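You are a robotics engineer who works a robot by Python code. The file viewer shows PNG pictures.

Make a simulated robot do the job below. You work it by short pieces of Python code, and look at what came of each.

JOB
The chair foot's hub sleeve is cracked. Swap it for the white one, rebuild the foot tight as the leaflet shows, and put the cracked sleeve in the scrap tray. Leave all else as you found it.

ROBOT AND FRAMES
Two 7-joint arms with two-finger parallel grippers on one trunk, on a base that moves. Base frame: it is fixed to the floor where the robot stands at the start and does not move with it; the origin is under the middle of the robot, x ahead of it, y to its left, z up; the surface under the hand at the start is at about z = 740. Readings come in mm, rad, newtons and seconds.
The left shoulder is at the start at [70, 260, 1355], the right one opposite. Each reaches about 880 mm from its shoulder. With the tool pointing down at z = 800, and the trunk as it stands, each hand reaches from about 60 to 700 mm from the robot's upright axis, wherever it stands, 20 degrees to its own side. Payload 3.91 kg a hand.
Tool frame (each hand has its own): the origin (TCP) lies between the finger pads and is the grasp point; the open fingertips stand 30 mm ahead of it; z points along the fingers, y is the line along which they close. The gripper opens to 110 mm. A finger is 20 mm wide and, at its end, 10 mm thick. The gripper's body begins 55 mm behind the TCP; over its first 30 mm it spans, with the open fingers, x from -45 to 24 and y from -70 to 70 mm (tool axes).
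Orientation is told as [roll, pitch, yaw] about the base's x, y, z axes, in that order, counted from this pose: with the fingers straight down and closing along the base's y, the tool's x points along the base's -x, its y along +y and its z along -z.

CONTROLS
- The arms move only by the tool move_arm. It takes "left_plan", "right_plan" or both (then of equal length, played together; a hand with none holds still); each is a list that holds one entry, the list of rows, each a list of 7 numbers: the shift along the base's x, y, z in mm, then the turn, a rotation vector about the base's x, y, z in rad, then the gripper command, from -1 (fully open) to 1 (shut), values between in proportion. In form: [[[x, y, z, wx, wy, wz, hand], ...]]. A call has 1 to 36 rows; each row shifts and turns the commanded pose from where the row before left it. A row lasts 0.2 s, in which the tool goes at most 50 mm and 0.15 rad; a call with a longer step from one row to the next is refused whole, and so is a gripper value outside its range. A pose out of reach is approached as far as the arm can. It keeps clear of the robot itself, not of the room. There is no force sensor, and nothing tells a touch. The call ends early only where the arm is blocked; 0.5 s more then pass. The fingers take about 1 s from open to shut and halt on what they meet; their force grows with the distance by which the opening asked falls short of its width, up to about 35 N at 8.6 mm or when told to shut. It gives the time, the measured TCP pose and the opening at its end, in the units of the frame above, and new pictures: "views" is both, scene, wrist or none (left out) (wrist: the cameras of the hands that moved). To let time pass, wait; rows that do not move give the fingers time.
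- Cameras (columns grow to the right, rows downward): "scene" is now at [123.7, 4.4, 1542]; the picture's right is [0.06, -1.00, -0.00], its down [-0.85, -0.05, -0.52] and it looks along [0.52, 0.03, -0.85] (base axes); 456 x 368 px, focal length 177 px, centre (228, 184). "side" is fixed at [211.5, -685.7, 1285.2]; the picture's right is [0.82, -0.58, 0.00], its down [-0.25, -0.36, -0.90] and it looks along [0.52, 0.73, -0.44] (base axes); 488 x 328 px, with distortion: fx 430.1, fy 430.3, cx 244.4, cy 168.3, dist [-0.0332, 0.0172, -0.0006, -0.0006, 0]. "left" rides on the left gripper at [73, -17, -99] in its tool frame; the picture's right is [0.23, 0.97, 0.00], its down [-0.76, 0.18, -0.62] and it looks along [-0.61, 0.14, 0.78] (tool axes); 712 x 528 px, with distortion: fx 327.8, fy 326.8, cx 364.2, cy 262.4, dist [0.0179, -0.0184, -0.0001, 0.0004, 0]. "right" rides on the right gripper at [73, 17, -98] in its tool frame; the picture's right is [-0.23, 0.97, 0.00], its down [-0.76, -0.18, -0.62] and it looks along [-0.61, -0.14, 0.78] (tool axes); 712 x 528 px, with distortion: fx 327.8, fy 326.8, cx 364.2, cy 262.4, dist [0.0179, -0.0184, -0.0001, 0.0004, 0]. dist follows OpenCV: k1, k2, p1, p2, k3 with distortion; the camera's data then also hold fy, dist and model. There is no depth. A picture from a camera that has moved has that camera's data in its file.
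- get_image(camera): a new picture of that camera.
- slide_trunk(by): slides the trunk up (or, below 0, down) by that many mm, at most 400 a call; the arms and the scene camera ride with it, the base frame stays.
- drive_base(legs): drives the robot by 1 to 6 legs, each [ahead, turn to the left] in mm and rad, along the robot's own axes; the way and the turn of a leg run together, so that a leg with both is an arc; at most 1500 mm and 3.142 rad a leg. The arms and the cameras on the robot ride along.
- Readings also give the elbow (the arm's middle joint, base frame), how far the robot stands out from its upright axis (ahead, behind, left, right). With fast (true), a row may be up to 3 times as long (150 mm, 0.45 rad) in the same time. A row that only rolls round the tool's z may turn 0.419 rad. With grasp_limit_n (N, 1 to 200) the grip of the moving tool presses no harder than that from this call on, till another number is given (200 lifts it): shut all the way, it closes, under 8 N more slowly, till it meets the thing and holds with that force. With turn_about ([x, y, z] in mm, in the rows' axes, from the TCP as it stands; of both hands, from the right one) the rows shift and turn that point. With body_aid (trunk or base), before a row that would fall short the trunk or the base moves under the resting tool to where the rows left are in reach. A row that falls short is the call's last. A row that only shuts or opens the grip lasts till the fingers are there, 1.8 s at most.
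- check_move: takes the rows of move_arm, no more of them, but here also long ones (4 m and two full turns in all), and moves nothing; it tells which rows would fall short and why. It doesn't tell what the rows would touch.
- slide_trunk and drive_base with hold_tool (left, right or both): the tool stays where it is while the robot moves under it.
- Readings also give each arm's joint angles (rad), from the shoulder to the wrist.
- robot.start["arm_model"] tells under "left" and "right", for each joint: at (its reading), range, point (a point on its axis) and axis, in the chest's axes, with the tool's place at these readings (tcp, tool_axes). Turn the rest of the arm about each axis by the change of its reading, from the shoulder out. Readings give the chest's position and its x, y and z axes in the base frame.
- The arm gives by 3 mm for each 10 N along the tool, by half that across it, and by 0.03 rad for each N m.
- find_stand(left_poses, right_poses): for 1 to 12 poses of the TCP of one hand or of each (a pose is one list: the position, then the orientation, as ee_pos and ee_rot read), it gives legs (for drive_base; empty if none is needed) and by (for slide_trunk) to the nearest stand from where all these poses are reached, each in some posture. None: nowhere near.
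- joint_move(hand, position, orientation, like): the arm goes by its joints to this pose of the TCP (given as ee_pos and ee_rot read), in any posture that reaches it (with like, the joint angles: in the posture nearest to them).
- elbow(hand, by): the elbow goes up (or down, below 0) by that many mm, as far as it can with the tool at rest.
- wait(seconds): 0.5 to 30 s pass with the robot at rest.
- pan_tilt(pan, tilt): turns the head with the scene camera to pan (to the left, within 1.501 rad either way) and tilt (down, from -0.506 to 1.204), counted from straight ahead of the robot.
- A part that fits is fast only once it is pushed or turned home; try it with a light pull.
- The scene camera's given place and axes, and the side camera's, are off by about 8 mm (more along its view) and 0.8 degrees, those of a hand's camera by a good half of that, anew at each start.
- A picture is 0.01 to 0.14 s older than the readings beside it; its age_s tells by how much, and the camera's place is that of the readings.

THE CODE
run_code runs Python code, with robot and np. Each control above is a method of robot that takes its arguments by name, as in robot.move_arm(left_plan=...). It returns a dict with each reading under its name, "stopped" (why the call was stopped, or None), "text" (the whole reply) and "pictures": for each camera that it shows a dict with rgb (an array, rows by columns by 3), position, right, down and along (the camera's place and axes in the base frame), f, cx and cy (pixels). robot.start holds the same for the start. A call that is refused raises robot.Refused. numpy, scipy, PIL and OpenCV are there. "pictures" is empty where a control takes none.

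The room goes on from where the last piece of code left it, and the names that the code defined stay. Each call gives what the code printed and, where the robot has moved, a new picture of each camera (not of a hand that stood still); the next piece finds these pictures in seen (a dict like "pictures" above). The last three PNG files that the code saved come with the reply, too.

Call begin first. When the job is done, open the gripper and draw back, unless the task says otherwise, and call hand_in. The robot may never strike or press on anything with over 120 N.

Request:
begin()

```text
The code runs in /workdir/runs/start0.
time: 0.0
left_ee_pos: [513.6, 115.6, 896.5]
left_ee_rot: [0.0, 0.0, 0.0]
left_opening: 110.3
left_joint angles: [0.353, -0.108, -0.302, 1.539, 0.017, -1.908, 0.304]
left_elbow: [228.8, 211.0, 1013.2]
right_ee_pos: [561.1, -266.7, 1025.3]
right_ee_rot: [0.0, 0.0, -0.001]
right_opening: 110.0
right_joint angles: [1.494, 0.567, -1.665, 1.506, -1.433, -0.056, 2.51]
right_elbow: [405.3, -434.3, 1326.6]
trunk travel left (down, up): [-865.0, 75.0]
robot x, y, heading: [1.4, 0.7, -0.002]
stands out: [621.0, 284.0, 323.0, 510.0]
chest position: [-1.1, 0.5, 1355.0]
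chest axes: [[1.0, 0.0, -0.0002], [0.0, 1.0, 0.0001], [0.0002, -0.0001, 1.0]]
head pan, tilt: [0.063, 1.025]
at 0 s; pictures: scene, right, left, side
```

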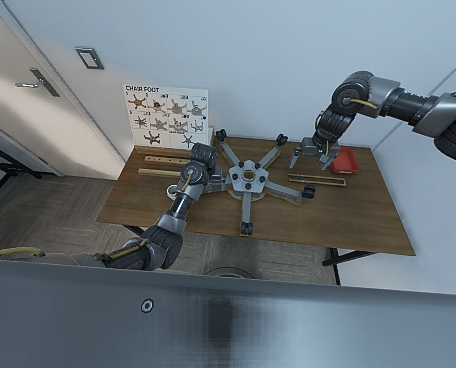

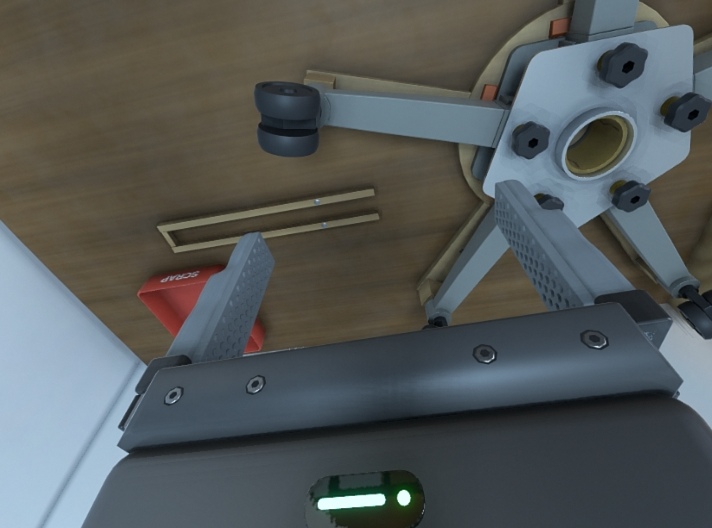

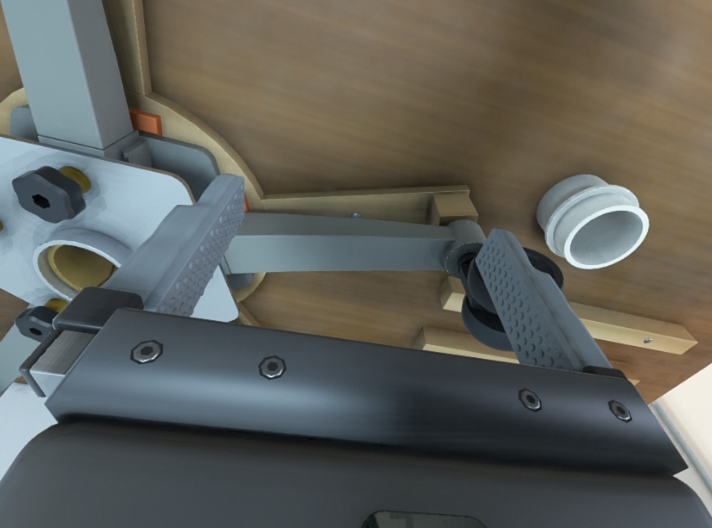

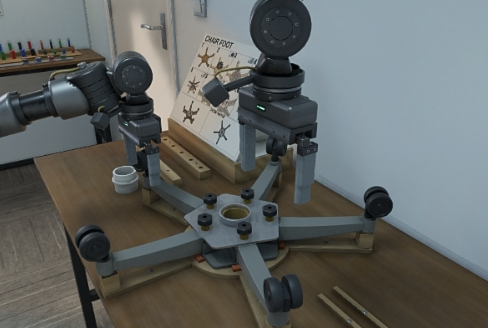

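```python
import cv2, os
from PIL import Image
print(robot.start.keys())
P=robot.start['pictures']
for k,v in P.items():
    print(k,{a:(b if a!='rgb' else b.shape) for a,b in v.items()})
def save(img,name,s=1,box=None):
    if box: img=img[box[1]:box[3],box[0]:box[2]]
    im=cv2.resize(img,None,fx=s,fy=s,interpolation=cv2.INTER_CUBIC)
    Image.fromarray(im).save(name)
save(P['scene']['rgb'],'a.png',4,(90,70,430,270))
save(P['side']['rgb'],'b.png',3)
print(robot.start['arm_model'])
print(os.getcwd())
```

```text
dict_keys(['stopped', 'text', 'time', 'left_ee_pos', 'left_ee_rot', 'left_opening', 'left_joint angles', 'left_elbow', 'right_ee_pos', 'right_ee_rot', 'right_opening', 'right_joint angles', 'right_elbow', 'trunk travel left (down, up)', 'robot x, y, heading', 'stands out', 'chest position', 'chest axes', 'head pan, tilt', 'pictures', 'arm_model'])
scene {'position': array([ 123.7,    4.4, 1542. ]), 'right': array([ 6.220e-02, -9.981e-01, -1.000e-04]), 'down': array([-0.853 , -0.0531, -0.5192]), 'along': array([ 0.5182,  0.0324, -0.8546]), 'f': 176.8, 'cx': 228.0, 'cy': 184.0, 'age_s': 0.031, 'rgb': (368, 456, 3)}
right {'position': array([ 487.5, -249.7, 1123.4]), 'right': array([ 0.2262,  0.9741, -0.0011]), 'down': array([ 0.7637, -0.1766,  0.621 ]), 'along': array([ 0.6046, -0.1414, -0.7839]), 'f': 327.8, 'cx': 364.2, 'cy': 262.4, 'fy': 326.8, 'dist': array([ 0.0179, -0.0184, -0.0001,  0.0004,  0.    ]), 'model': 'radial', 'age_s': 0.046, 'rgb': (528, 712, 3)}
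left {'position': array([441.2,  98.5, 994.5]), 'right': array([-0.2257,  0.9742,  0.    ]), 'down': array([0.7624, 0.1766, 0.6225]), 'along': array([ 0.6064,  0.1405, -0.7826]), 'f': 327.8, 'cx': 364.2, 'cy': 262.4, 'fy': 326.8, 'dist': array([ 0.0179, -0.0184, -0.0001,  0.0004,  0.    ]), 'model': 'radial', 'age_s': 0.02, 'rgb': (528, 712, 3)}
side {'position': array([ 211.5, -685.7, 1285.2]), 'right': array([ 0.8171, -0.5765,  0.    ]), 'down': array([-0.2539, -0.3599, -0.8978]), 'along': array([ 0.5176,  0.7336, -0.4405]), 'f': 430.1, 'cx': 244.4, 'cy': 168.3, 'fy': 430.3, 'dist': array([-0.0332,  0.0172, -0.0006, -0.0006,  0.    ]), 'model': 'radial', 'age_s': 0.075, 'rgb': (328, 488, 3)}
{'left': {'at': [0.35203, -0.10821, -0.30194, 1.54008, 0.01728, -1.90764, 0.30386], 'range': [[-1.15192, 2.96706], [-0.40143, 2.56563], [-2.56563, 2.56563], [0.03491, 2.51327], [-1.46608, 1.46608], [-2.00713, 2.00713], [-3.00197, 3.00197]], 'point': [[69.8, 187.9, 0.1], [69.8, 260.3, 0.1], [108.7, 248.0, -105.9], [227.0, 210.2, -341.9], [444.5, 137.8, -294.4], [514.3, 115.9, -268.7], [514.3, 115.9, -323.7]], 'axis': [[0.0, -1.0, 0.0001], [0.9386, 0.0, 0.345], [-0.343, 0.1081, 0.9331], [-0.3147, -0.9492, -0.0057], [-0.3157, 0.099, 0.9437], [-0.2992, -0.9542, 0.0], [-0.0003, 0.0001, 1.0]], 'slides': [False, False, False, False, False, False, False], 'tcp': [514.4, 115.9, -458.7], 'tool_axes': [[-1.0, 0.0, -0.0003], [0.0, 1.0, -0.0001], [0.0003, -0.0001, -1.0]]}, 'right': {'at': [1.49348, 0.56688, -1.66452, 1.50709, -1.43222, -0.05603, 2.51031], 'range': [[-1.15192, 2.96706], [-0.40143, 2.56563], [-2.56563, 2.56563], [0.03491, 2.51327], [-1.46608, 1.46608], [-2.00713, 2.00713], [-3.00197, 3.00197]], 'point': [[69.8, -187.6, 0.1], [69.8, -260.0, 0.1], [165.2, -321.0, -7.3], [404.3, -437.2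, -28.6], [563.5, -268.9, -62.5], [560.0, -266.3, -139.9], [560.0, -266.4, -194.9]], 'axis': [[0.0, -1.0, 0.0001], [-0.077, -0.0001, -0.997], [0.8411, -0.537, -0.0649], [0.1268, 0.0791, 0.9888], [0.8059, -0.5894, -0.0562], [0.5904, 0.8071, -0.0005], [-0.0005, -0.0003, -1.0]], 'slides': [False, False, False, False, False, False, False], 'tcp': [559.9, -266.4, -329.9], 'tool_axes': [[-1.0, 0.0002, 0.0005], [0.0002, 1.0, -0.0003], [-0.0005, -0.0003, -1.0]]}}
/workdir/runs/start0
at 0 s; pictures: a.png, b.png
```

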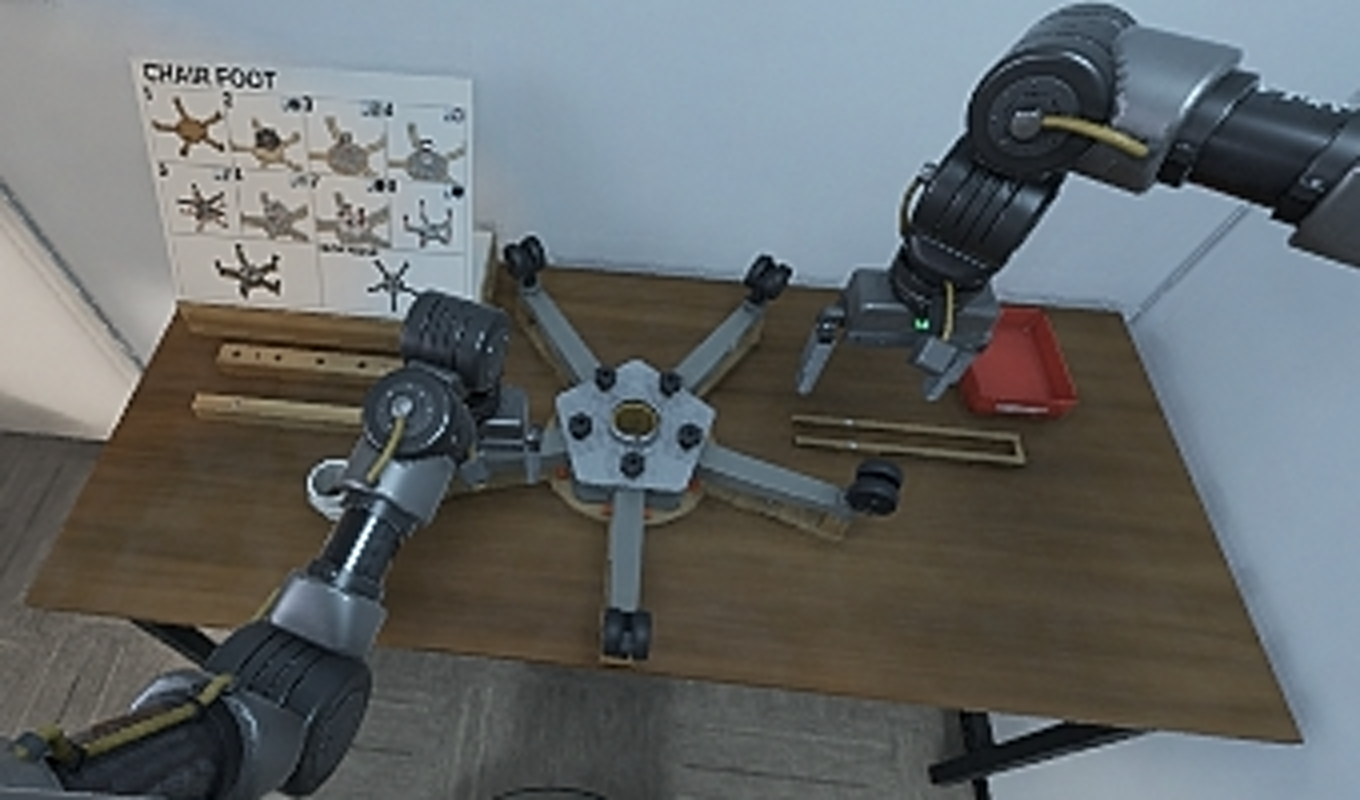

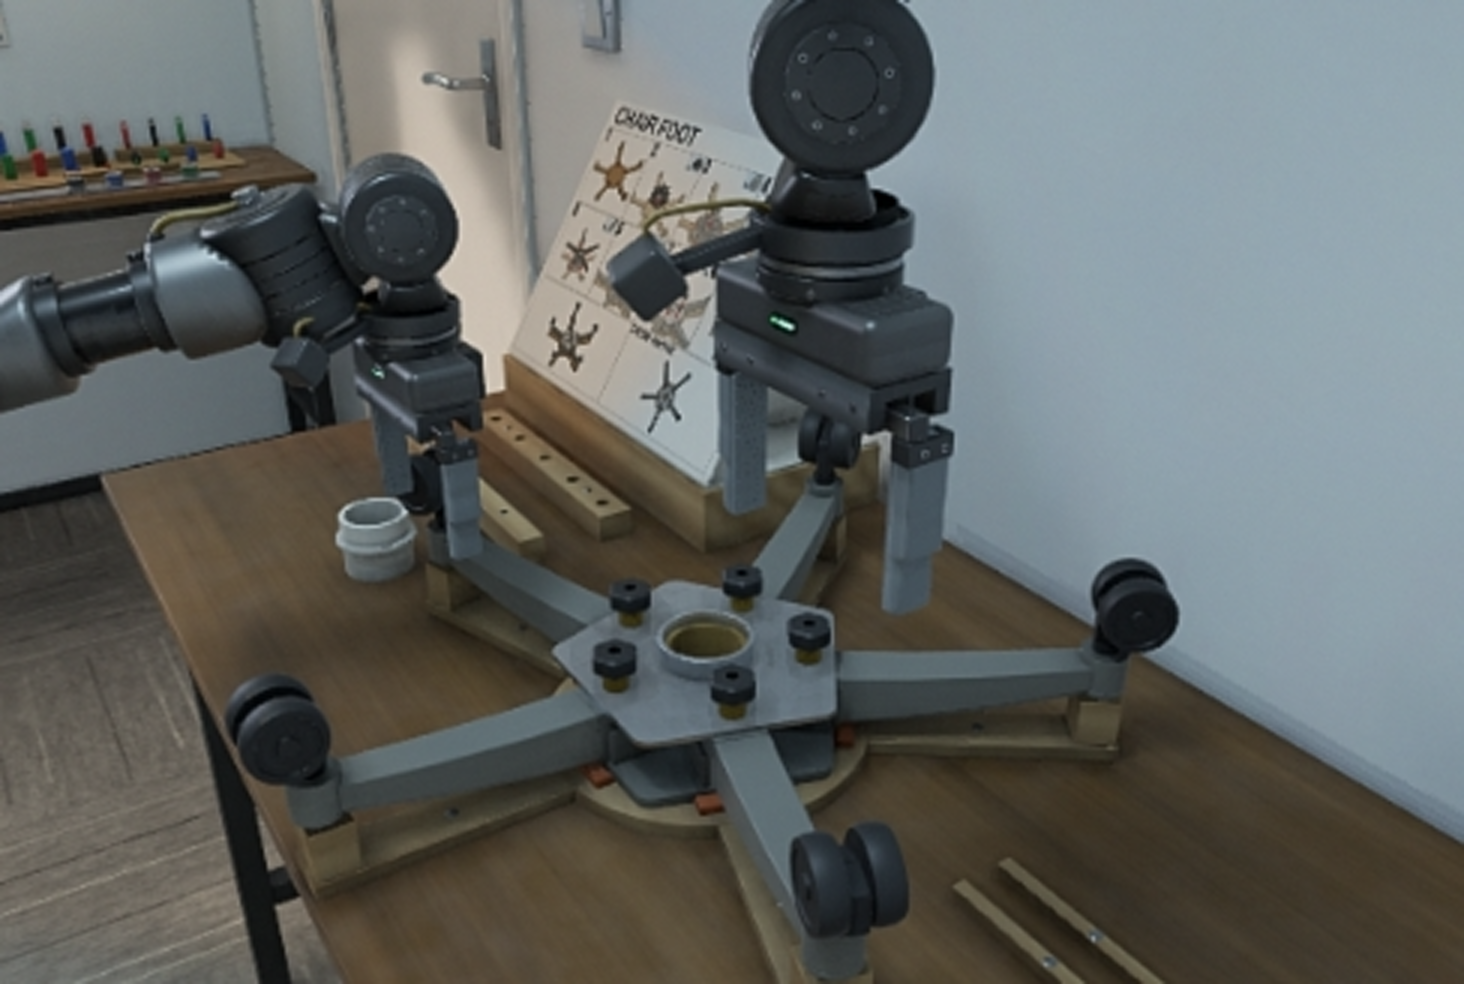

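```python
from scipy.spatial.transform import Rotation as Rot
R0=np.diag([-1.,1,-1])
def rpy2R(r): return Rot.from_euler('xyz',r).as_matrix()@R0
def R2rpy(R): return Rot.from_matrix(R@R0.T).as_euler('xyz')
def ray(p,u,v):
    fy=p.get('fy',p['f'])
    K=np.array([[p['f'],0,p['cx']],[0,fy,p['cy']],[0,0,1]])
    d=np.array(p.get('dist',np.zeros(5)),float)
    x,y=cv2.undistortPoints(np.array([[[u,v]]],float),K,d)[0,0]
    r=x*np.array(p['right'])+y*np.array(p['down'])+np.array(p['along'])
    return np.array(p['position'],float),r/np.linalg.norm(r)
def bp(p,u,v,z):
    o,r=ray(p,u,v); return o+r*(z-o[2])/r[2]
def proj(p,X):
    X=np.atleast_2d(np.array(X,float))-p['position']
    c=np.stack([X@p['right'],X@p['down'],X@p['along']],1)
    x=c[:,0]/c[:,2];y=c[:,1]/c[:,2]
    k1,k2,p1,p2,k3=p.get('dist',np.zeros(5))
    r2=x*x+y*y; g=1+k1*r2+k2*r2*r2+k3*r2**3
    xd=x*g+2*p1*x*y+p2*(r2+2*x*x); yd=y*g+p1*(r2+2*y*y)+2*p2*x*y
    return np.stack([p['f']*xd+p['cx'],p.get('fy',p['f'])*yd+p['cy']],1)
def tri(obs):
    A=np.zeros((3,3));b=np.zeros(3)
    for p,u,v in obs:
        o,r=ray(p,u,v);M=np.eye(3)-np.outer(r,r);A+=M;b+=M@o
    X=np.linalg.solve(A,b)
    return X,[np.round(proj(p,X)[0]-[u,v],1).tolist() for p,u,v in obs]
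np.set_printoptions(precision=1,suppress=True,linewidth=150)
S=P['scene'];D=P['side'];Rr=P['right'];L=P['left']
def s4(u,v): return (90+(u+.5)/4-.5,70+(v+.5)/4-.5)
def d3(u,v): return ((u+.5)/3-.5,(v+.5)/3-.5)
print('hub',tri([(S,*s4(634,418)),(D,*d3(706,636)),(Rr,597,145)]))
print('leaf TL',tri([(S,*s4(133,60)),(D,*d3(617,104))]))
print('leaf BL',tri([(S,*s4(178,301)),(D,*d3(506,355))]))
print('knob near',tri([(S,*s4(632,465)),(D,*d3(614,653)),(Rr,626,65),(L,41,200)]))
print('white',tri([(D,*d3(374,515)),(L,606,237)]))
for n,uv in dict(tBL=(27,604),tBR=(1302,742),tTR=(1120,313),tray=(1020,385),slotL=(795,428),slotR=(1025,450),holesL=(220,360),barL=(195,410)).items():
    print(n,bp(S,*s4(*uv),740))
```

```text
hub (array([630.3, -64.1, 818.4]), [[-0.0, -0.7], [1.5, 0.3], [2.1, -6.8]])
leaf TL (array([ 937.2,  560.5, 1063.9]), [[-0.0, 0.3], [0.3, -0.3]])
leaf BL (array([792.4, 576. , 804.4]), [[-0.1, 0.4], [0.5, -0.5]])
knob near (array([562.8, -59.4, 826.8]), [[-0.4, -1.8], [2.3, 0.4], [2.8, -11.0], [-1.1, -8.2]])
white (array([533.5, 307.2, 788.3]), [[0.9, -0.4], [2.0, -2.8]])
tBL [369.8 641.7 740. ]
tBR [ 305.3 -783.9  740. ]
tTR [ 919.  -805.8  740. ]
tray [ 770.8 -616.6  740. ]
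slotL [ 677.3 -290.4  740. ]
slotR [ 660.8 -593.   740. ]
holesL [744.9 527.2 740. ]
barL [655.9 534.6 740. ]
at 0 s; pictures: none, as the robot has not moved
```

```python
st=dict(robot.start)
G={'left':-1.0,'right':-1.0}
def upd(r):
    global last
    last=r
    for k,v in r.items():
        if k not in('pictures',): st[k]=v
    if r.get('stopped'): print('STOPPED:',r['stopped'])
    return r
def pos(h): return np.array(st[h+'_ee_pos'],float)
def rot(h): return rpy2R(st[h+'_ee_rot'])
def op(h): return st[h+'_opening']
def g_of(w): return float(np.clip(1-2*w/110.,-1,1))
def rows_to(h,p=None,R=None,g=None,step=40,rstep=0.12,p0=None,R_0=None):
    p0=pos(h) if p0 is None else p0; R_0=rot(h) if R_0 is None else R_0
    d=np.zeros(3) if p is None else np.array(p,float)-p0
    if R is not None and np.shape(R)==(3,): R=rpy2R(R)
    w=np.zeros(3) if R is None else Rot.from_matrix(R@R_0.T).as_rotvec()
    n=int(max(1,np.ceil(np.linalg.norm(d)/step),np.ceil(np.linalg.norm(w)/rstep)))
    g=G[h] if g is None else g
    return [[*map(float,d/n),*map(float,w/n),float(g)] for _ in range(n)]
def play(h,rows,views='none',**kw):
    r=None
    for i in range(0,len(rows),36):
        r=upd(robot.move_arm(**{h+'_plan':[rows[i:i+36]]},views=views,**kw))
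        G[h]=rows[min(i+35,len(rows)-1)][6]
        if r.get('stopped'): break
    return r
def show(h):
    print(h,'pos',pos(h),'rpy',np.round(st[h+'_ee_rot'],3).tolist(),'open',op(h),'q',st[h+'_joint angles'],'t',st['time'])
def go(h,p=None,R=None,g=None,step=40,rstep=0.12,v=True,**kw):
    r=play(h,rows_to(h,p,R,g,step,rstep),**kw)
    if v: show(h)
    return r
def rel(h,d,**kw): return go(h,pos(h)+np.array(d,float),**kw)
def pic(c):
    r=robot.get_image(camera=c); return r['pictures'][c]
r=rel('left',[0,0,100])
print(r['text'])
r=go('left',[660,370,990],[0,0,-0.15])
```

```text
left pos [516.  115.8 919.2] rpy [0.0, 0.0, 0.0] open 110.3 q [0.358, -0.152, -0.213, 1.59, -0.162, -1.977, 0.403] t 1.0
time: 1.0
left_ee_pos: [516.0, 115.8, 919.2]
left_ee_rot: [0.0, 0.0, 0.0]
left_opening: 110.3
left_joint angles: [0.358, -0.152, -0.213, 1.59, -0.162, -1.977, 0.403]
left_elbow: [226.8, 194.7, 1015.8]
left hand out of reach, approached as far as the arm can: row 1 (row 1: the arm would meet the robot's body; short by 12.0 mm and 0.0 rad)
right_ee_pos: [561.1, -267.0, 1025.2]
right_ee_rot: [0.0, 0.0, -0.001]
right_opening: 110.0
right_joint angles: [1.494, 0.567, -1.665, 1.506, -1.431, -0.056, 2.51]
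right_elbow: [405.3, -434.3, 1326.6]
left joints allow a turn about the tool's z of: [0.0, -2.967]
trunk travel left (down, up): [-865.0, 75.0]
robot x, y, heading: [1.4, 0.7, -0.002]
stands out: [621.0, 284.0, 325.0, 510.0]
chest position: [-1.3, 0.2, 1355.0]
chest axes: [[1.0, 0.0, 0.0], [0.0, 1.0, 0.0003], [0.0, -0.0003, 1.0]]
head pan, tilt: [0.063, 1.025]
left pos [515.6 117.  919.7] rpy [0.0, 0.0, 0.0] open 110.3 q [0.361, -0.152, -0.211, 1.587, -0.162, -1.976, 0.4] t 1.3
at 1 s; pictures: scene, left, side
```

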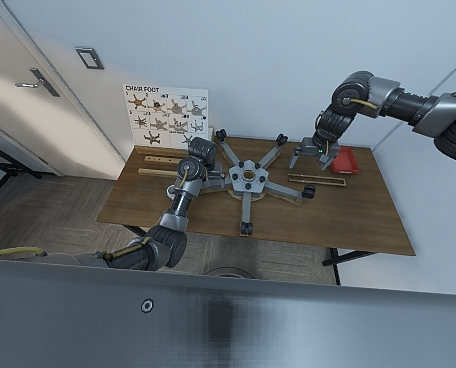

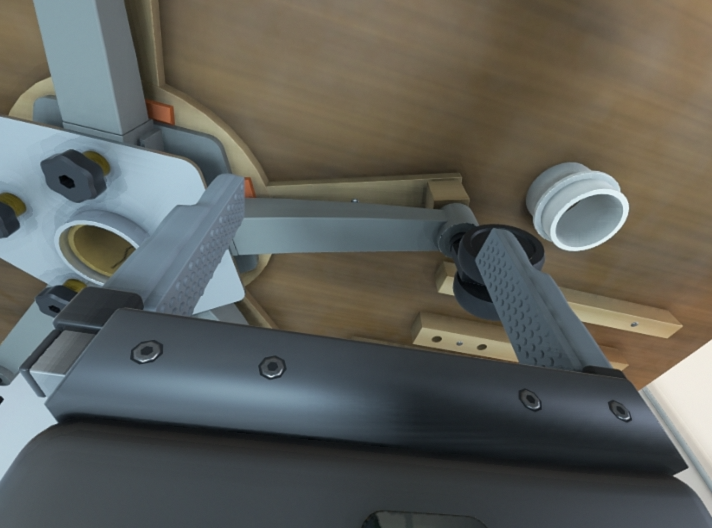

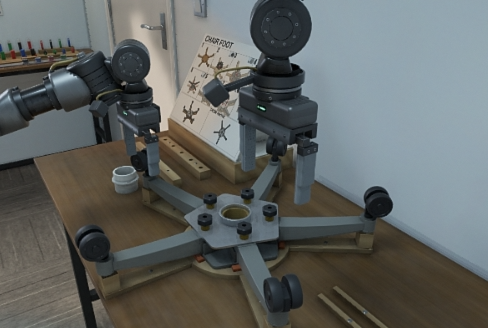

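```python
def upd(r):
    global last
    last=r
    for k,v in r.items():
        if k not in('pictures',): st[k]=v
    if r.get('stopped'): print('STOPPED:',r['stopped'])
    for l in r['text'].split('\n'):
        if 'short' in l or 'reach' in l or 'block' in l: print('!!',l)
    return r
r=upd(robot.elbow(hand='left',by=250)); print(r['text'])
```

```text
!! left hand out of reach, approached as far as the arm can: row 1
time: 1.8
left_ee_pos: [515.6, 116.9, 919.7]
left_ee_rot: [0.0, 0.0, 0.0]
left_opening: 110.3
left_joint angles: [0.361, -0.15, -0.211, 1.587, -0.162, -1.976, 0.4]
left_elbow: [228.1, 194.0, 1017.8]
left hand out of reach, approached as far as the arm can: row 1
right_ee_pos: [561.3, -266.8, 1025.0]
right_ee_rot: [0.0, 0.002, -0.001]
right_opening: 110.0
right_joint angles: [1.494, 0.567, -1.665, 1.506, -1.431, -0.056, 2.51]
right_elbow: [405.3, -434.3, 1326.6]
trunk travel left (down, up): [-865.0, 75.0]
robot x, y, heading: [1.4, 0.7, -0.002]
stands out: [621.0, 284.0, 325.0, 510.0]
chest position: [-1.0, 0.5, 1355.0]
chest axes: [[1.0, 0.0, -0.0002], [0.0, 1.0, 0.0001], [0.0002, -0.0001, 1.0]]
head pan, tilt: [0.063, 1.025]
at 2 s; pictures: scene, side
```

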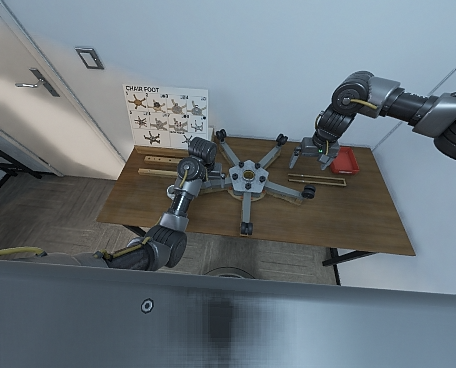

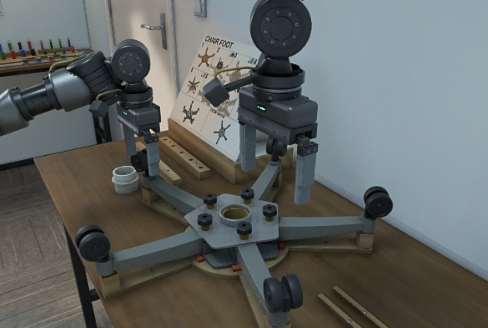

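```python
AM=robot.start['arm_model']
def fk(h,q,chest=None):
    m=AM[h]; T=np.eye(4); pts=[]
    for i in range(7):
        a=np.array(m['axis'][i]);a=a/np.linalg.norm(a);p=np.array(m['point'][i])
        pts.append(T[:3,:3]@p+T[:3,3])
        Rj=Rot.from_rotvec(a*(q[i]-m['at'][i])).as_matrix()
        Tj=np.eye(4);Tj[:3,:3]=Rj;Tj[:3,3]=p-Rj@p
        T=T@Tj
    c=np.array(st['chest position']) if chest is None else chest
    A=np.array(st['chest axes']).T
    return A@(T[:3,:3]@np.array(m['tcp'])+T[:3,3])+c, A@T[:3,:3]@np.array(m['tool_axes']).T, [A@p+c for p in pts]
from scipy.optimize import least_squares
def ik(h,p,R,q0,w=0.02):
    if np.shape(R)==(3,): R=rpy2R(R)
    rg=np.array(AM[h]['range'])
    q0=np.clip(q0,rg[:,0]+1e-3,rg[:,1]-1e-3)
    def f(q):
        pp,RR,_=fk(h,q)
        return np.r_[(pp-p)/100,Rot.from_matrix(RR@R.T).as_rotvec(),w*(q-q0)]
    s=least_squares(f,q0,bounds=(rg[:,0],rg[:,1]))
    return s.x,np.linalg.norm(s.fun[:3])*100,np.linalg.norm(s.fun[3:6])
print(fk('left',st['left_joint angles'])[0])
rows=rows_to('left',[530,130,960],[0,-0.3,0])
print(robot.check_move(left_plan=[rows])['text'])
rows=rows+rows_to('left',[640,370,1000],[0,-0.3,-0.15],p0=np.array([530,130,960]),R_0=rpy2R([0,-0.3,0]))
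print(robot.check_move(left_plan=[rows])['text'])
for q0 in ([1.494, 0.567, -1.665, 1.506, -1.433, -0.056, 2.51],[1.0,0.8,-1.2,1.5,-1,-1,1.5],[1.0,0.8,1.2,1.5,1,-1,-1.5]):
    q,e1,e2=ik('left',np.array([660,370,990]),[0,0,-0.15],np.array(q0)); print(np.round(q,2).tolist(),e1,e2,fk('left',q)[2][3])
```

```text
[514.4 118.  919.2]
every row is in reach
left hand would fall short: row 5, 6, 7, 8, 9, 10 (row 5: the arm would meet the robot's body; short by 10.0 mm and 0.0 rad; another posture of the arm reaches the last pose; with body_aid the robot looks for a place from which the rows are in reach)
[1.53, 0.39, -2.08, 0.73, -1.17, 0.35, 1.85] 0.07110562021326647 0.0018119170738078946 [ 428.5  379.  1325.7]
[1.34, 0.34, -1.16, 0.33, -1.47, -0.38, 1.34] 0.055857039674771694 0.0032514236813320496 [ 428.1  361.7 1285.2]
[1.29, 0.01, 0.77, 0.29, 1.47, -0.83, -1.85] 0.05847879275687758 0.00023702210267446754 [ 438.3  285.7 1271.3]
at 2 s; pictures: scene, side
```

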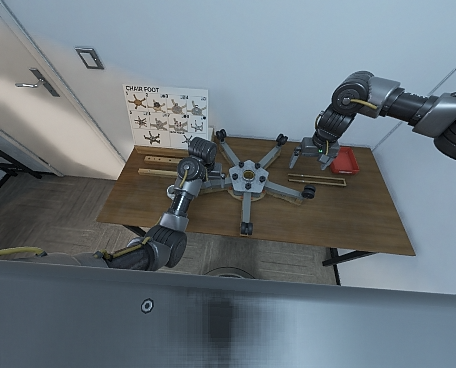

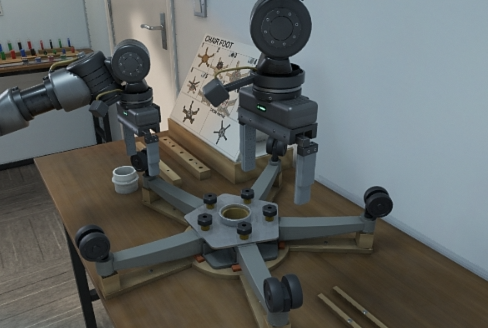

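```python
go('left',[530,130,960],[0,-0.4,0])
go('left',[520,200,1020],[0,-0.6,0])
r=upd(robot.elbow(hand='left',by=250)); show('left'); print(st['left_elbow'])
```

```text
left pos [528.4 130.4 960.7] rpy [0.004, -0.404, 0.0] open 110.3 q [0.283, 0.01, -0.365, 1.871, -0.194, -1.761, 0.553] t 3.1
left pos [ 520.6  198.9 1020.5] rpy [-0.001, -0.594, -0.001] open 110.3 q [0.206, 0.04, -0.185, 2.133, -0.176, -1.745, 0.356] t 4.1
!! left hand out of reach, approached as far as the arm can: row 1
left pos [ 520.8  198.4 1022.1] rpy [0.0, -0.595, -0.001] open 110.3 q [0.75, 0.52, -1.351, 2.087, 1.44, -1.834, -0.063] t 6.1
[309.2, 422.0, 1109.4]
at 6 s; pictures: scene, left, side
```

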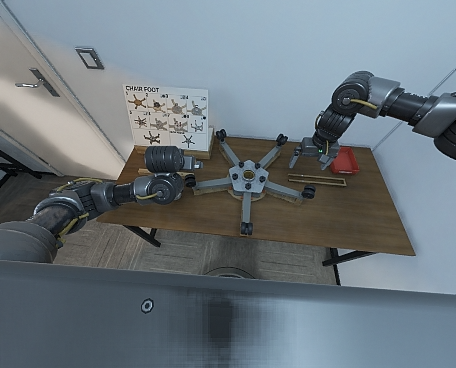

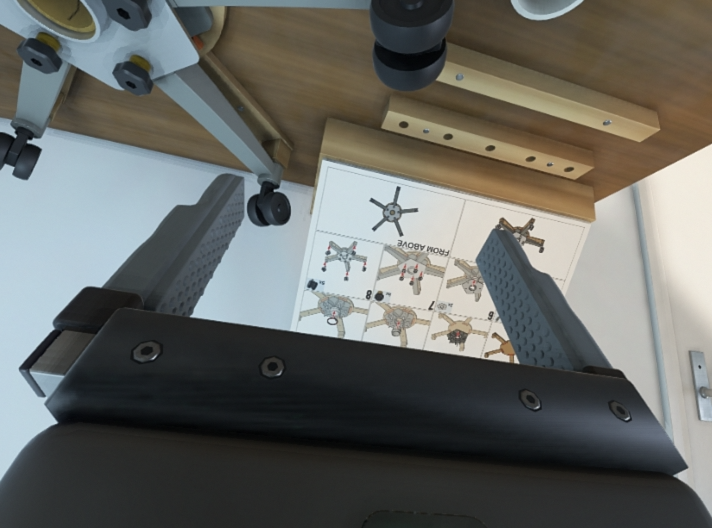

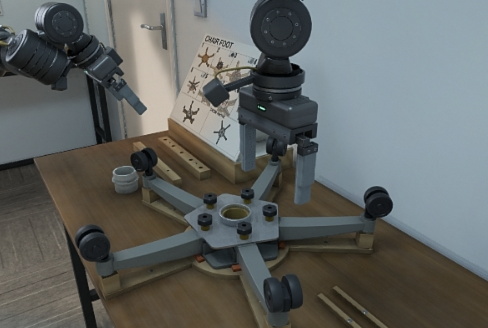

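```python
CAM={'left':np.array([73,-17,-99.]),'right':np.array([73,17,-98.])}
def tcp_for_cam(h,c,rpy): return np.array(c,float)-rpy2R(rpy)@CAM[h]
rp=[0,-1.0,0]
p=tcp_for_cam('left',[610,400,1090],rp);print(p)
print(robot.check_move(left_plan=[rows_to('left',p,rp)])['text'])
go('left',p,rp)
lf1=pic('left'); save(lf1['rgb'][::-1,::-1],'a.png',2)
```

```text
[ 732.7  417.  1097.9]
every row is in reach
left pos [ 731.8  418.6 1095.2] rpy [-0.015, -0.997, 0.008] open 110.3 q [0.723, -0.073, 0.698, 1.48, -0.36, -1.204, -0.349] t 9.9
at 10 s; pictures: scene, left, side, a.png
```

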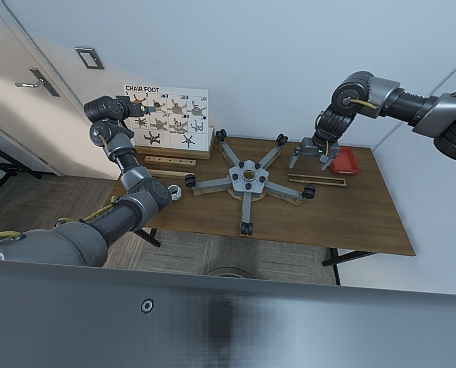

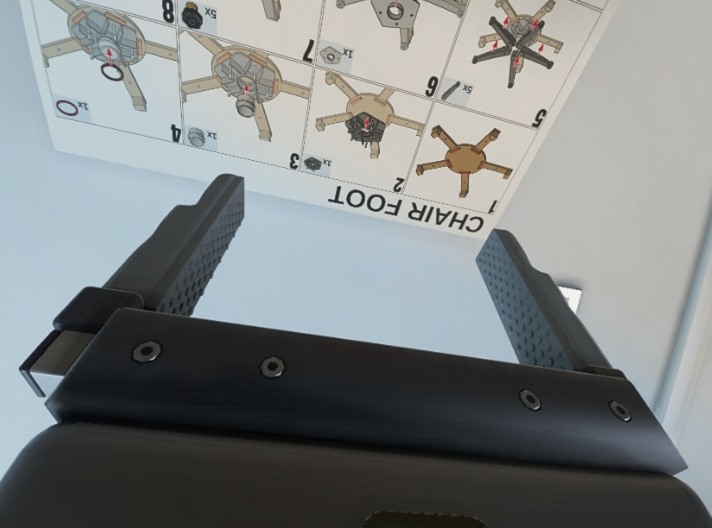

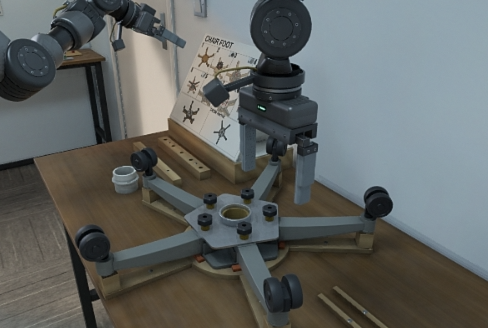

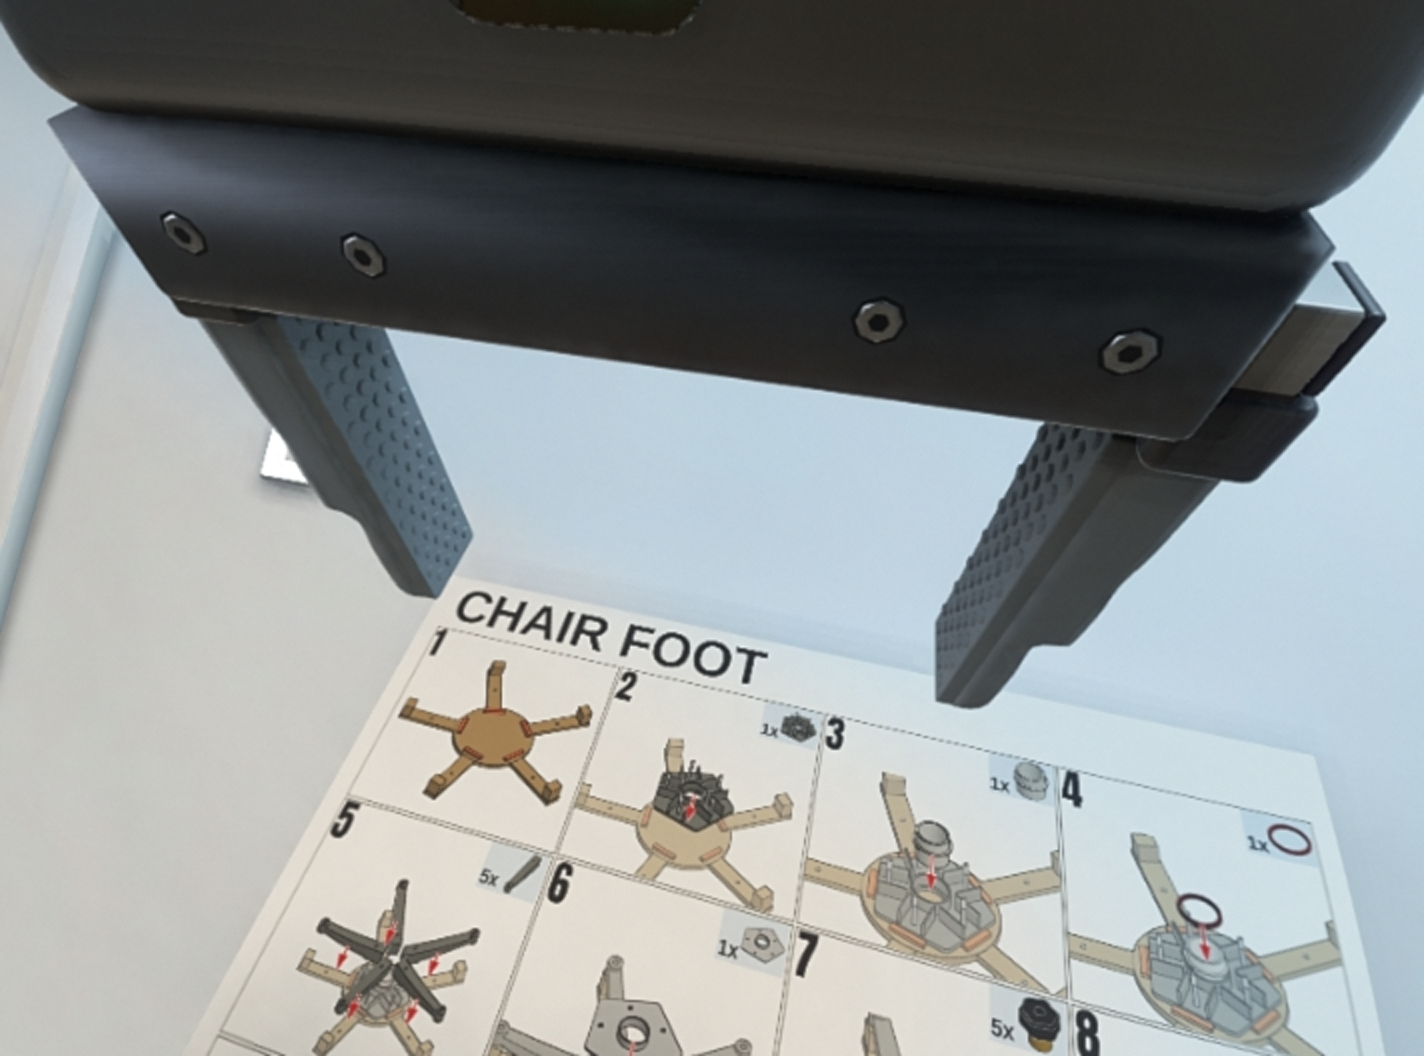

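```python
TL=np.array([937.2,560.5,1063.9]);BL=np.array([792.4,576.,804.4])
ev=(BL-TL);Hh=np.linalg.norm(ev);ev/=Hh
# right direction
TR=tri([(lf1,711-1315/2,527-757/2),(S,*s4(472,78))]);print(TR)
eu=TR[0]-TL;eu-=ev*(eu@ev);Wd=np.linalg.norm(eu);eu/=Wd;print(eu*100,ev*100,Wd,Hh)
def warp(p,O,eu,ev,w,h,s):
    uu,vv=np.meshgrid(np.arange(int(w*s))/s,np.arange(int(h*s))/s)
    X=O+uu.reshape(-1,1)*eu+vv.reshape(-1,1)*ev
    m=proj(p,X).astype(np.float32).reshape(*uu.shape,2)
    return cv2.remap(p['rgb'],m[...,0],m[...,1],cv2.INTER_CUBIC)
rp=[0,-0.8,-0.1]
p=tcp_for_cam('left',[660,290,1040],rp);print(p)
go('left',p,rp)
lf2=pic('left'); save(warp(lf2,TL,eu,ev,Wd,Hh,3.5),'a.png')
rp=[0,-0.7,-0.1]
p=tcp_for_cam('left',[630,300,990],rp);print(p)
go('left',p,rp)
lf3=pic('left'); save(warp(lf3,TL,eu,ev,Wd,Hh,3.5),'b.png')
```

```text
(array([ 937.1,  154.2, 1064. ]), [[-4.2, -6.1], [-0.6, -1.2]])
[ -2.6 -99.9  -4.5] [-48.7   5.2 -87.2] 405.72355870423115 297.5693868663241
[ 783.   294.7 1023.4]
left pos [ 780.8  296.8 1024.5] rpy [0.008, -0.804, -0.107] open 110.3 q [0.735, -0.058, 0.283, 1.162, -0.063, -1.101, -0.304] t 11.3
[750.7 305.  961.3]
left pos [750.7 303.9 959.2] rpy [-0.002, -0.698, -0.099] open 110.3 q [0.668, -0.054, 0.3, 1.126, -0.035, -1.101, -0.346] t 12.2
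at 12 s; pictures: scene, left, side, a.png, b.png
```

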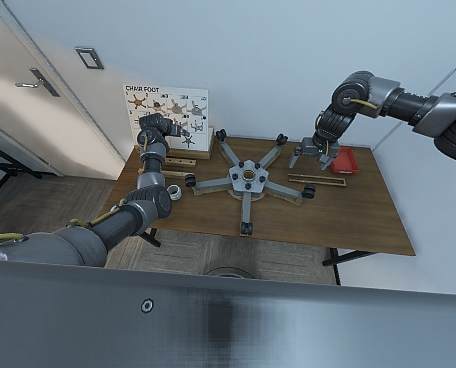

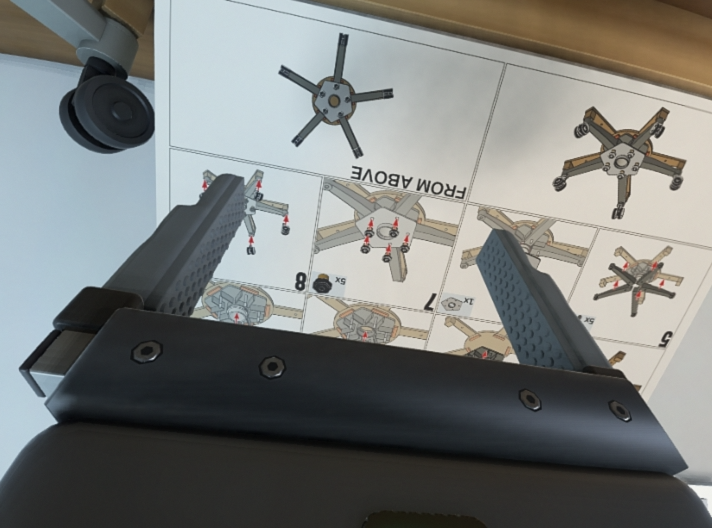

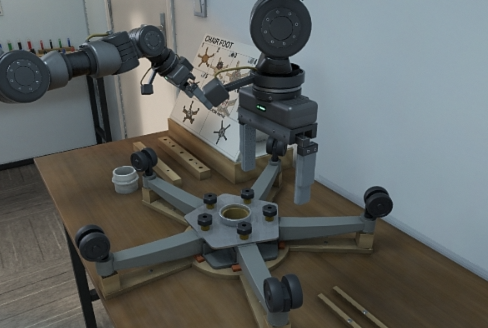

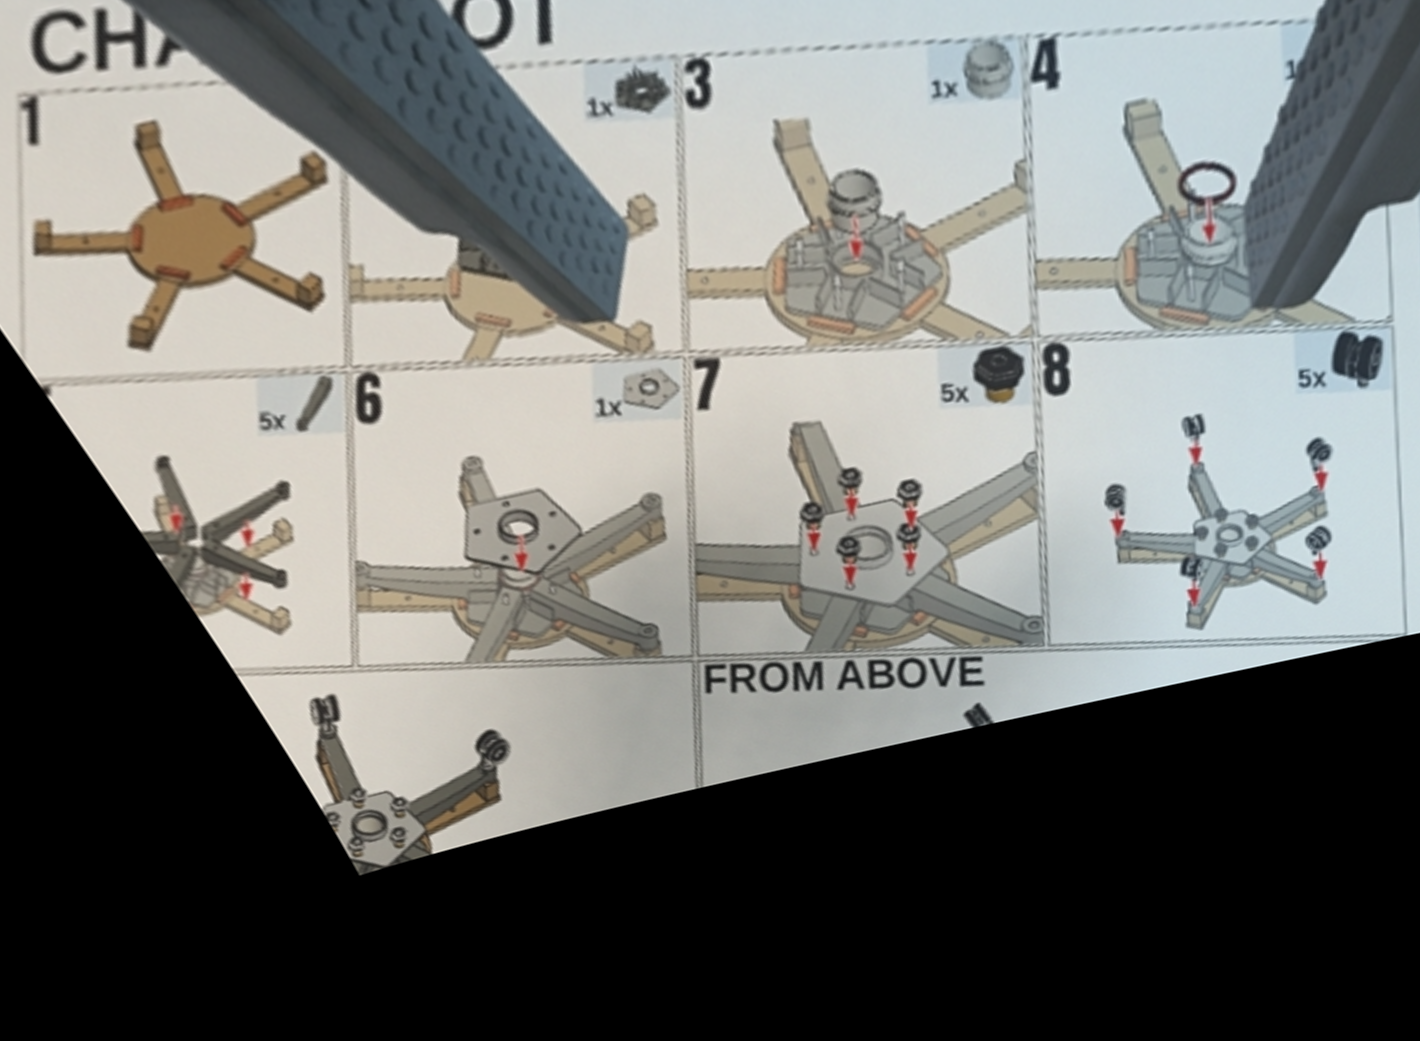

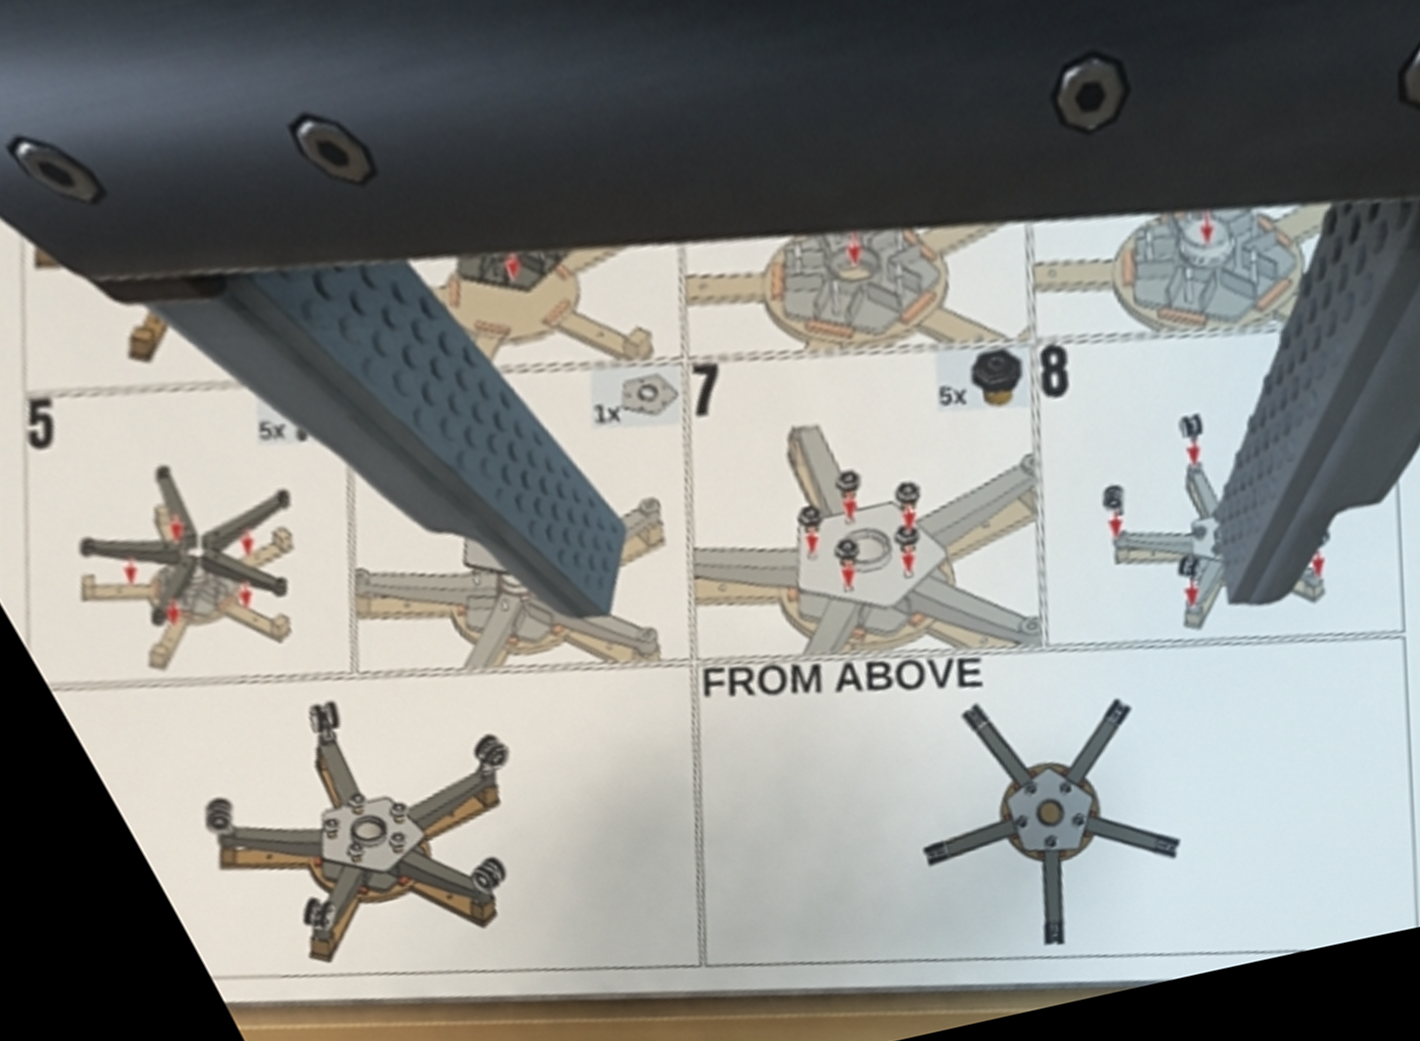

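```python
n=np.array([-0.873,0,0.487])
tgt=TL+300*eu+50*ev
rp=[0,-0.95,-0.0]
c=tgt+190*n+25*ev+np.array([0,-15,0])
p=tcp_for_cam('left',c,rp);print(p,(p+rpy2R(rp)@[0,0,30]-TL)@n)
go('left',p,rp)
lf4=pic('left'); save(warp(lf4,TL+190*eu+0*ev,eu,ev,215,115,7),'a.png')
```

```text
[ 850.1  266.8 1079.2] 53.69691854728983
left pos [ 852.9  264.  1079. ] rpy [-0.001, -0.948, 0.007] open 110.3 q [0.932, -0.08, 0.173, 0.873, 0.119, -0.84, -0.258] t 13.7
at 14 s; pictures: scene, left, side, a.png
```

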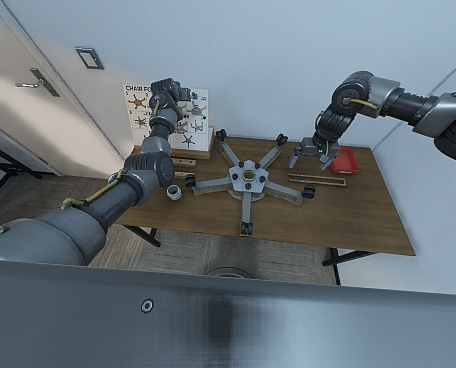

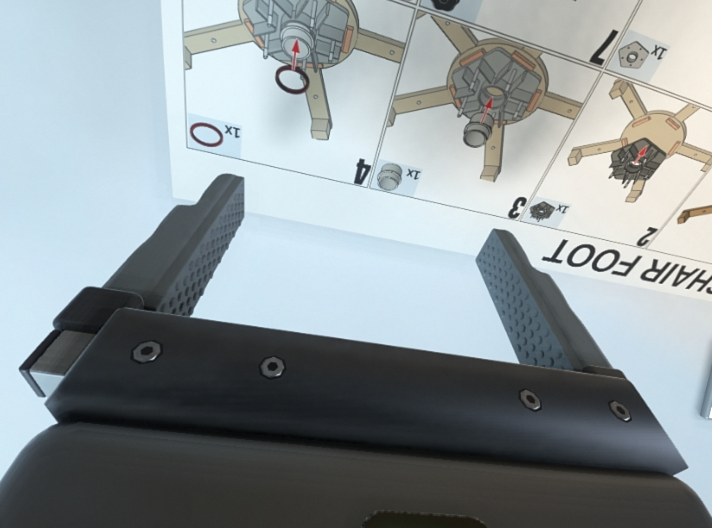

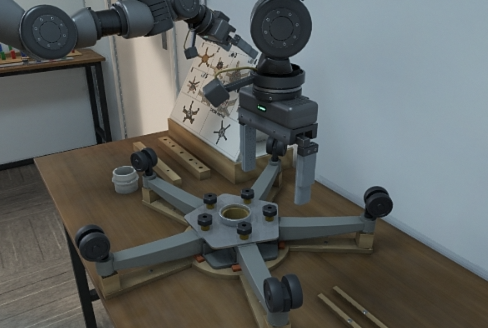

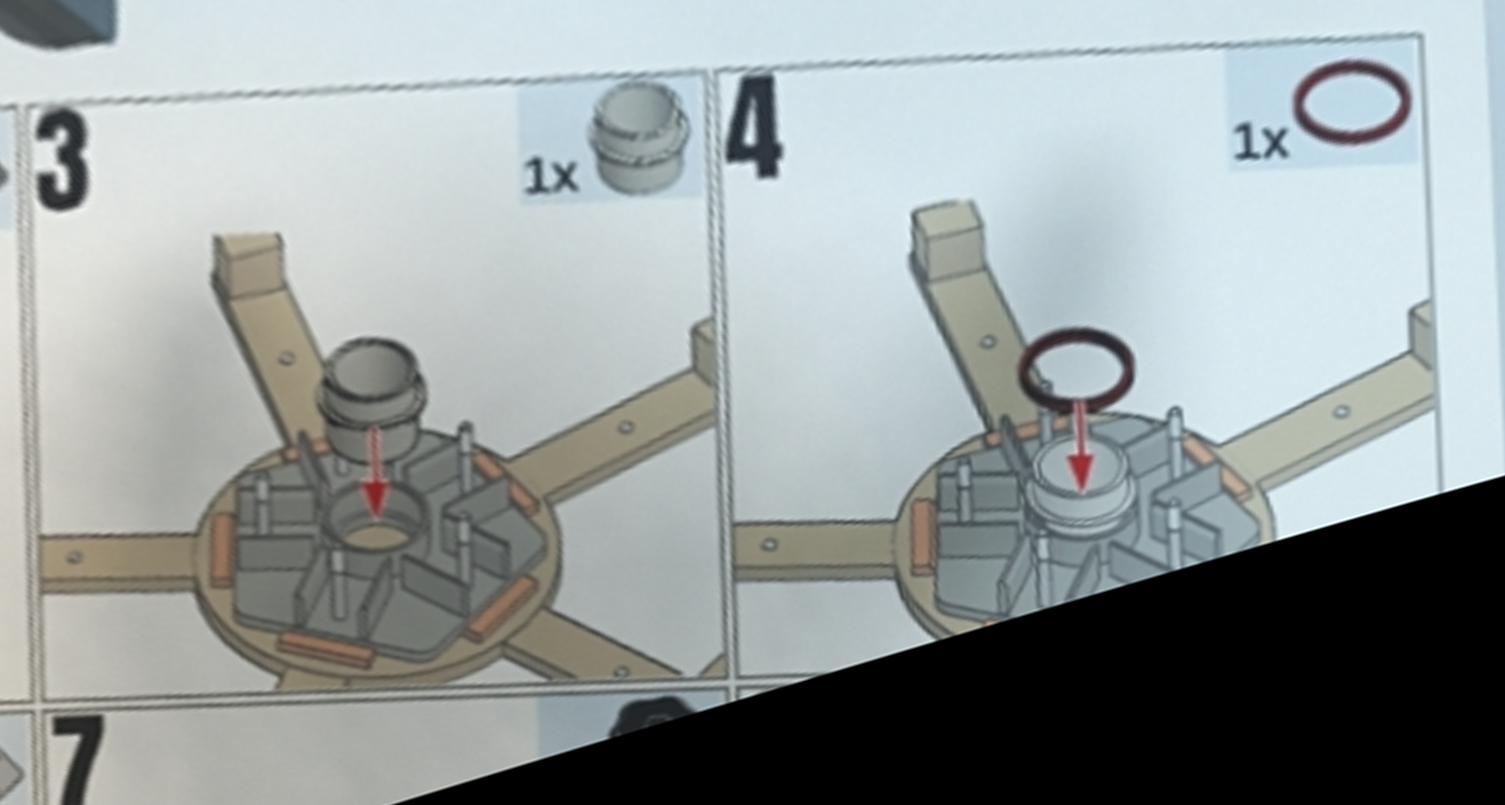

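```python
go('left',[700,300,1050],[0,-0.8,0])
for q0 in ([1.494, 0.567, -1.665, 1.506, -1.433, -0.056, 2.51],):
    q,e1,e2=ik('left',np.array([520,300,1000]),[0,0,0],np.array(q0)); print(np.round(q,2).tolist(),e1,e2,fk('left',q)[2][3])
go('left',[560,300,1020],[0,-0.5,0])
r=upd(robot.joint_move(hand='left',position=[520,300,1000],orientation=[0,0,0],like=[float(a) for a in q])); show('left')
```

```text
left pos [ 699.6  301.5 1048.6] rpy [0.002, -0.807, -0.003] open 110.3 q [0.539, -0.082, 0.194, 1.606, 0.11, -1.326, -0.316] t 15.0
[1.44, 0.7, -1.67, 1.66, -1.39, -0.12, 2.53] 0.004477900227057907 0.00012985608107126453 [ 375.9  477.9 1311.3]
left pos [ 561.1  297.6 1022.7] rpy [-0.004, -0.499, 0.004] open 110.3 q [1.045, 0.78, -1.086, 1.894, -1.457, -0.728, 2.461] t 19.3
left pos [ 519.2  298.5 1000.2] rpy [-0.002, 0.003, -0.003] open 110.3 q [1.435, 0.693, -1.682, 1.667, -1.384, -0.12, 2.538] t 20.9
at 21 s; pictures: scene, left, side
```

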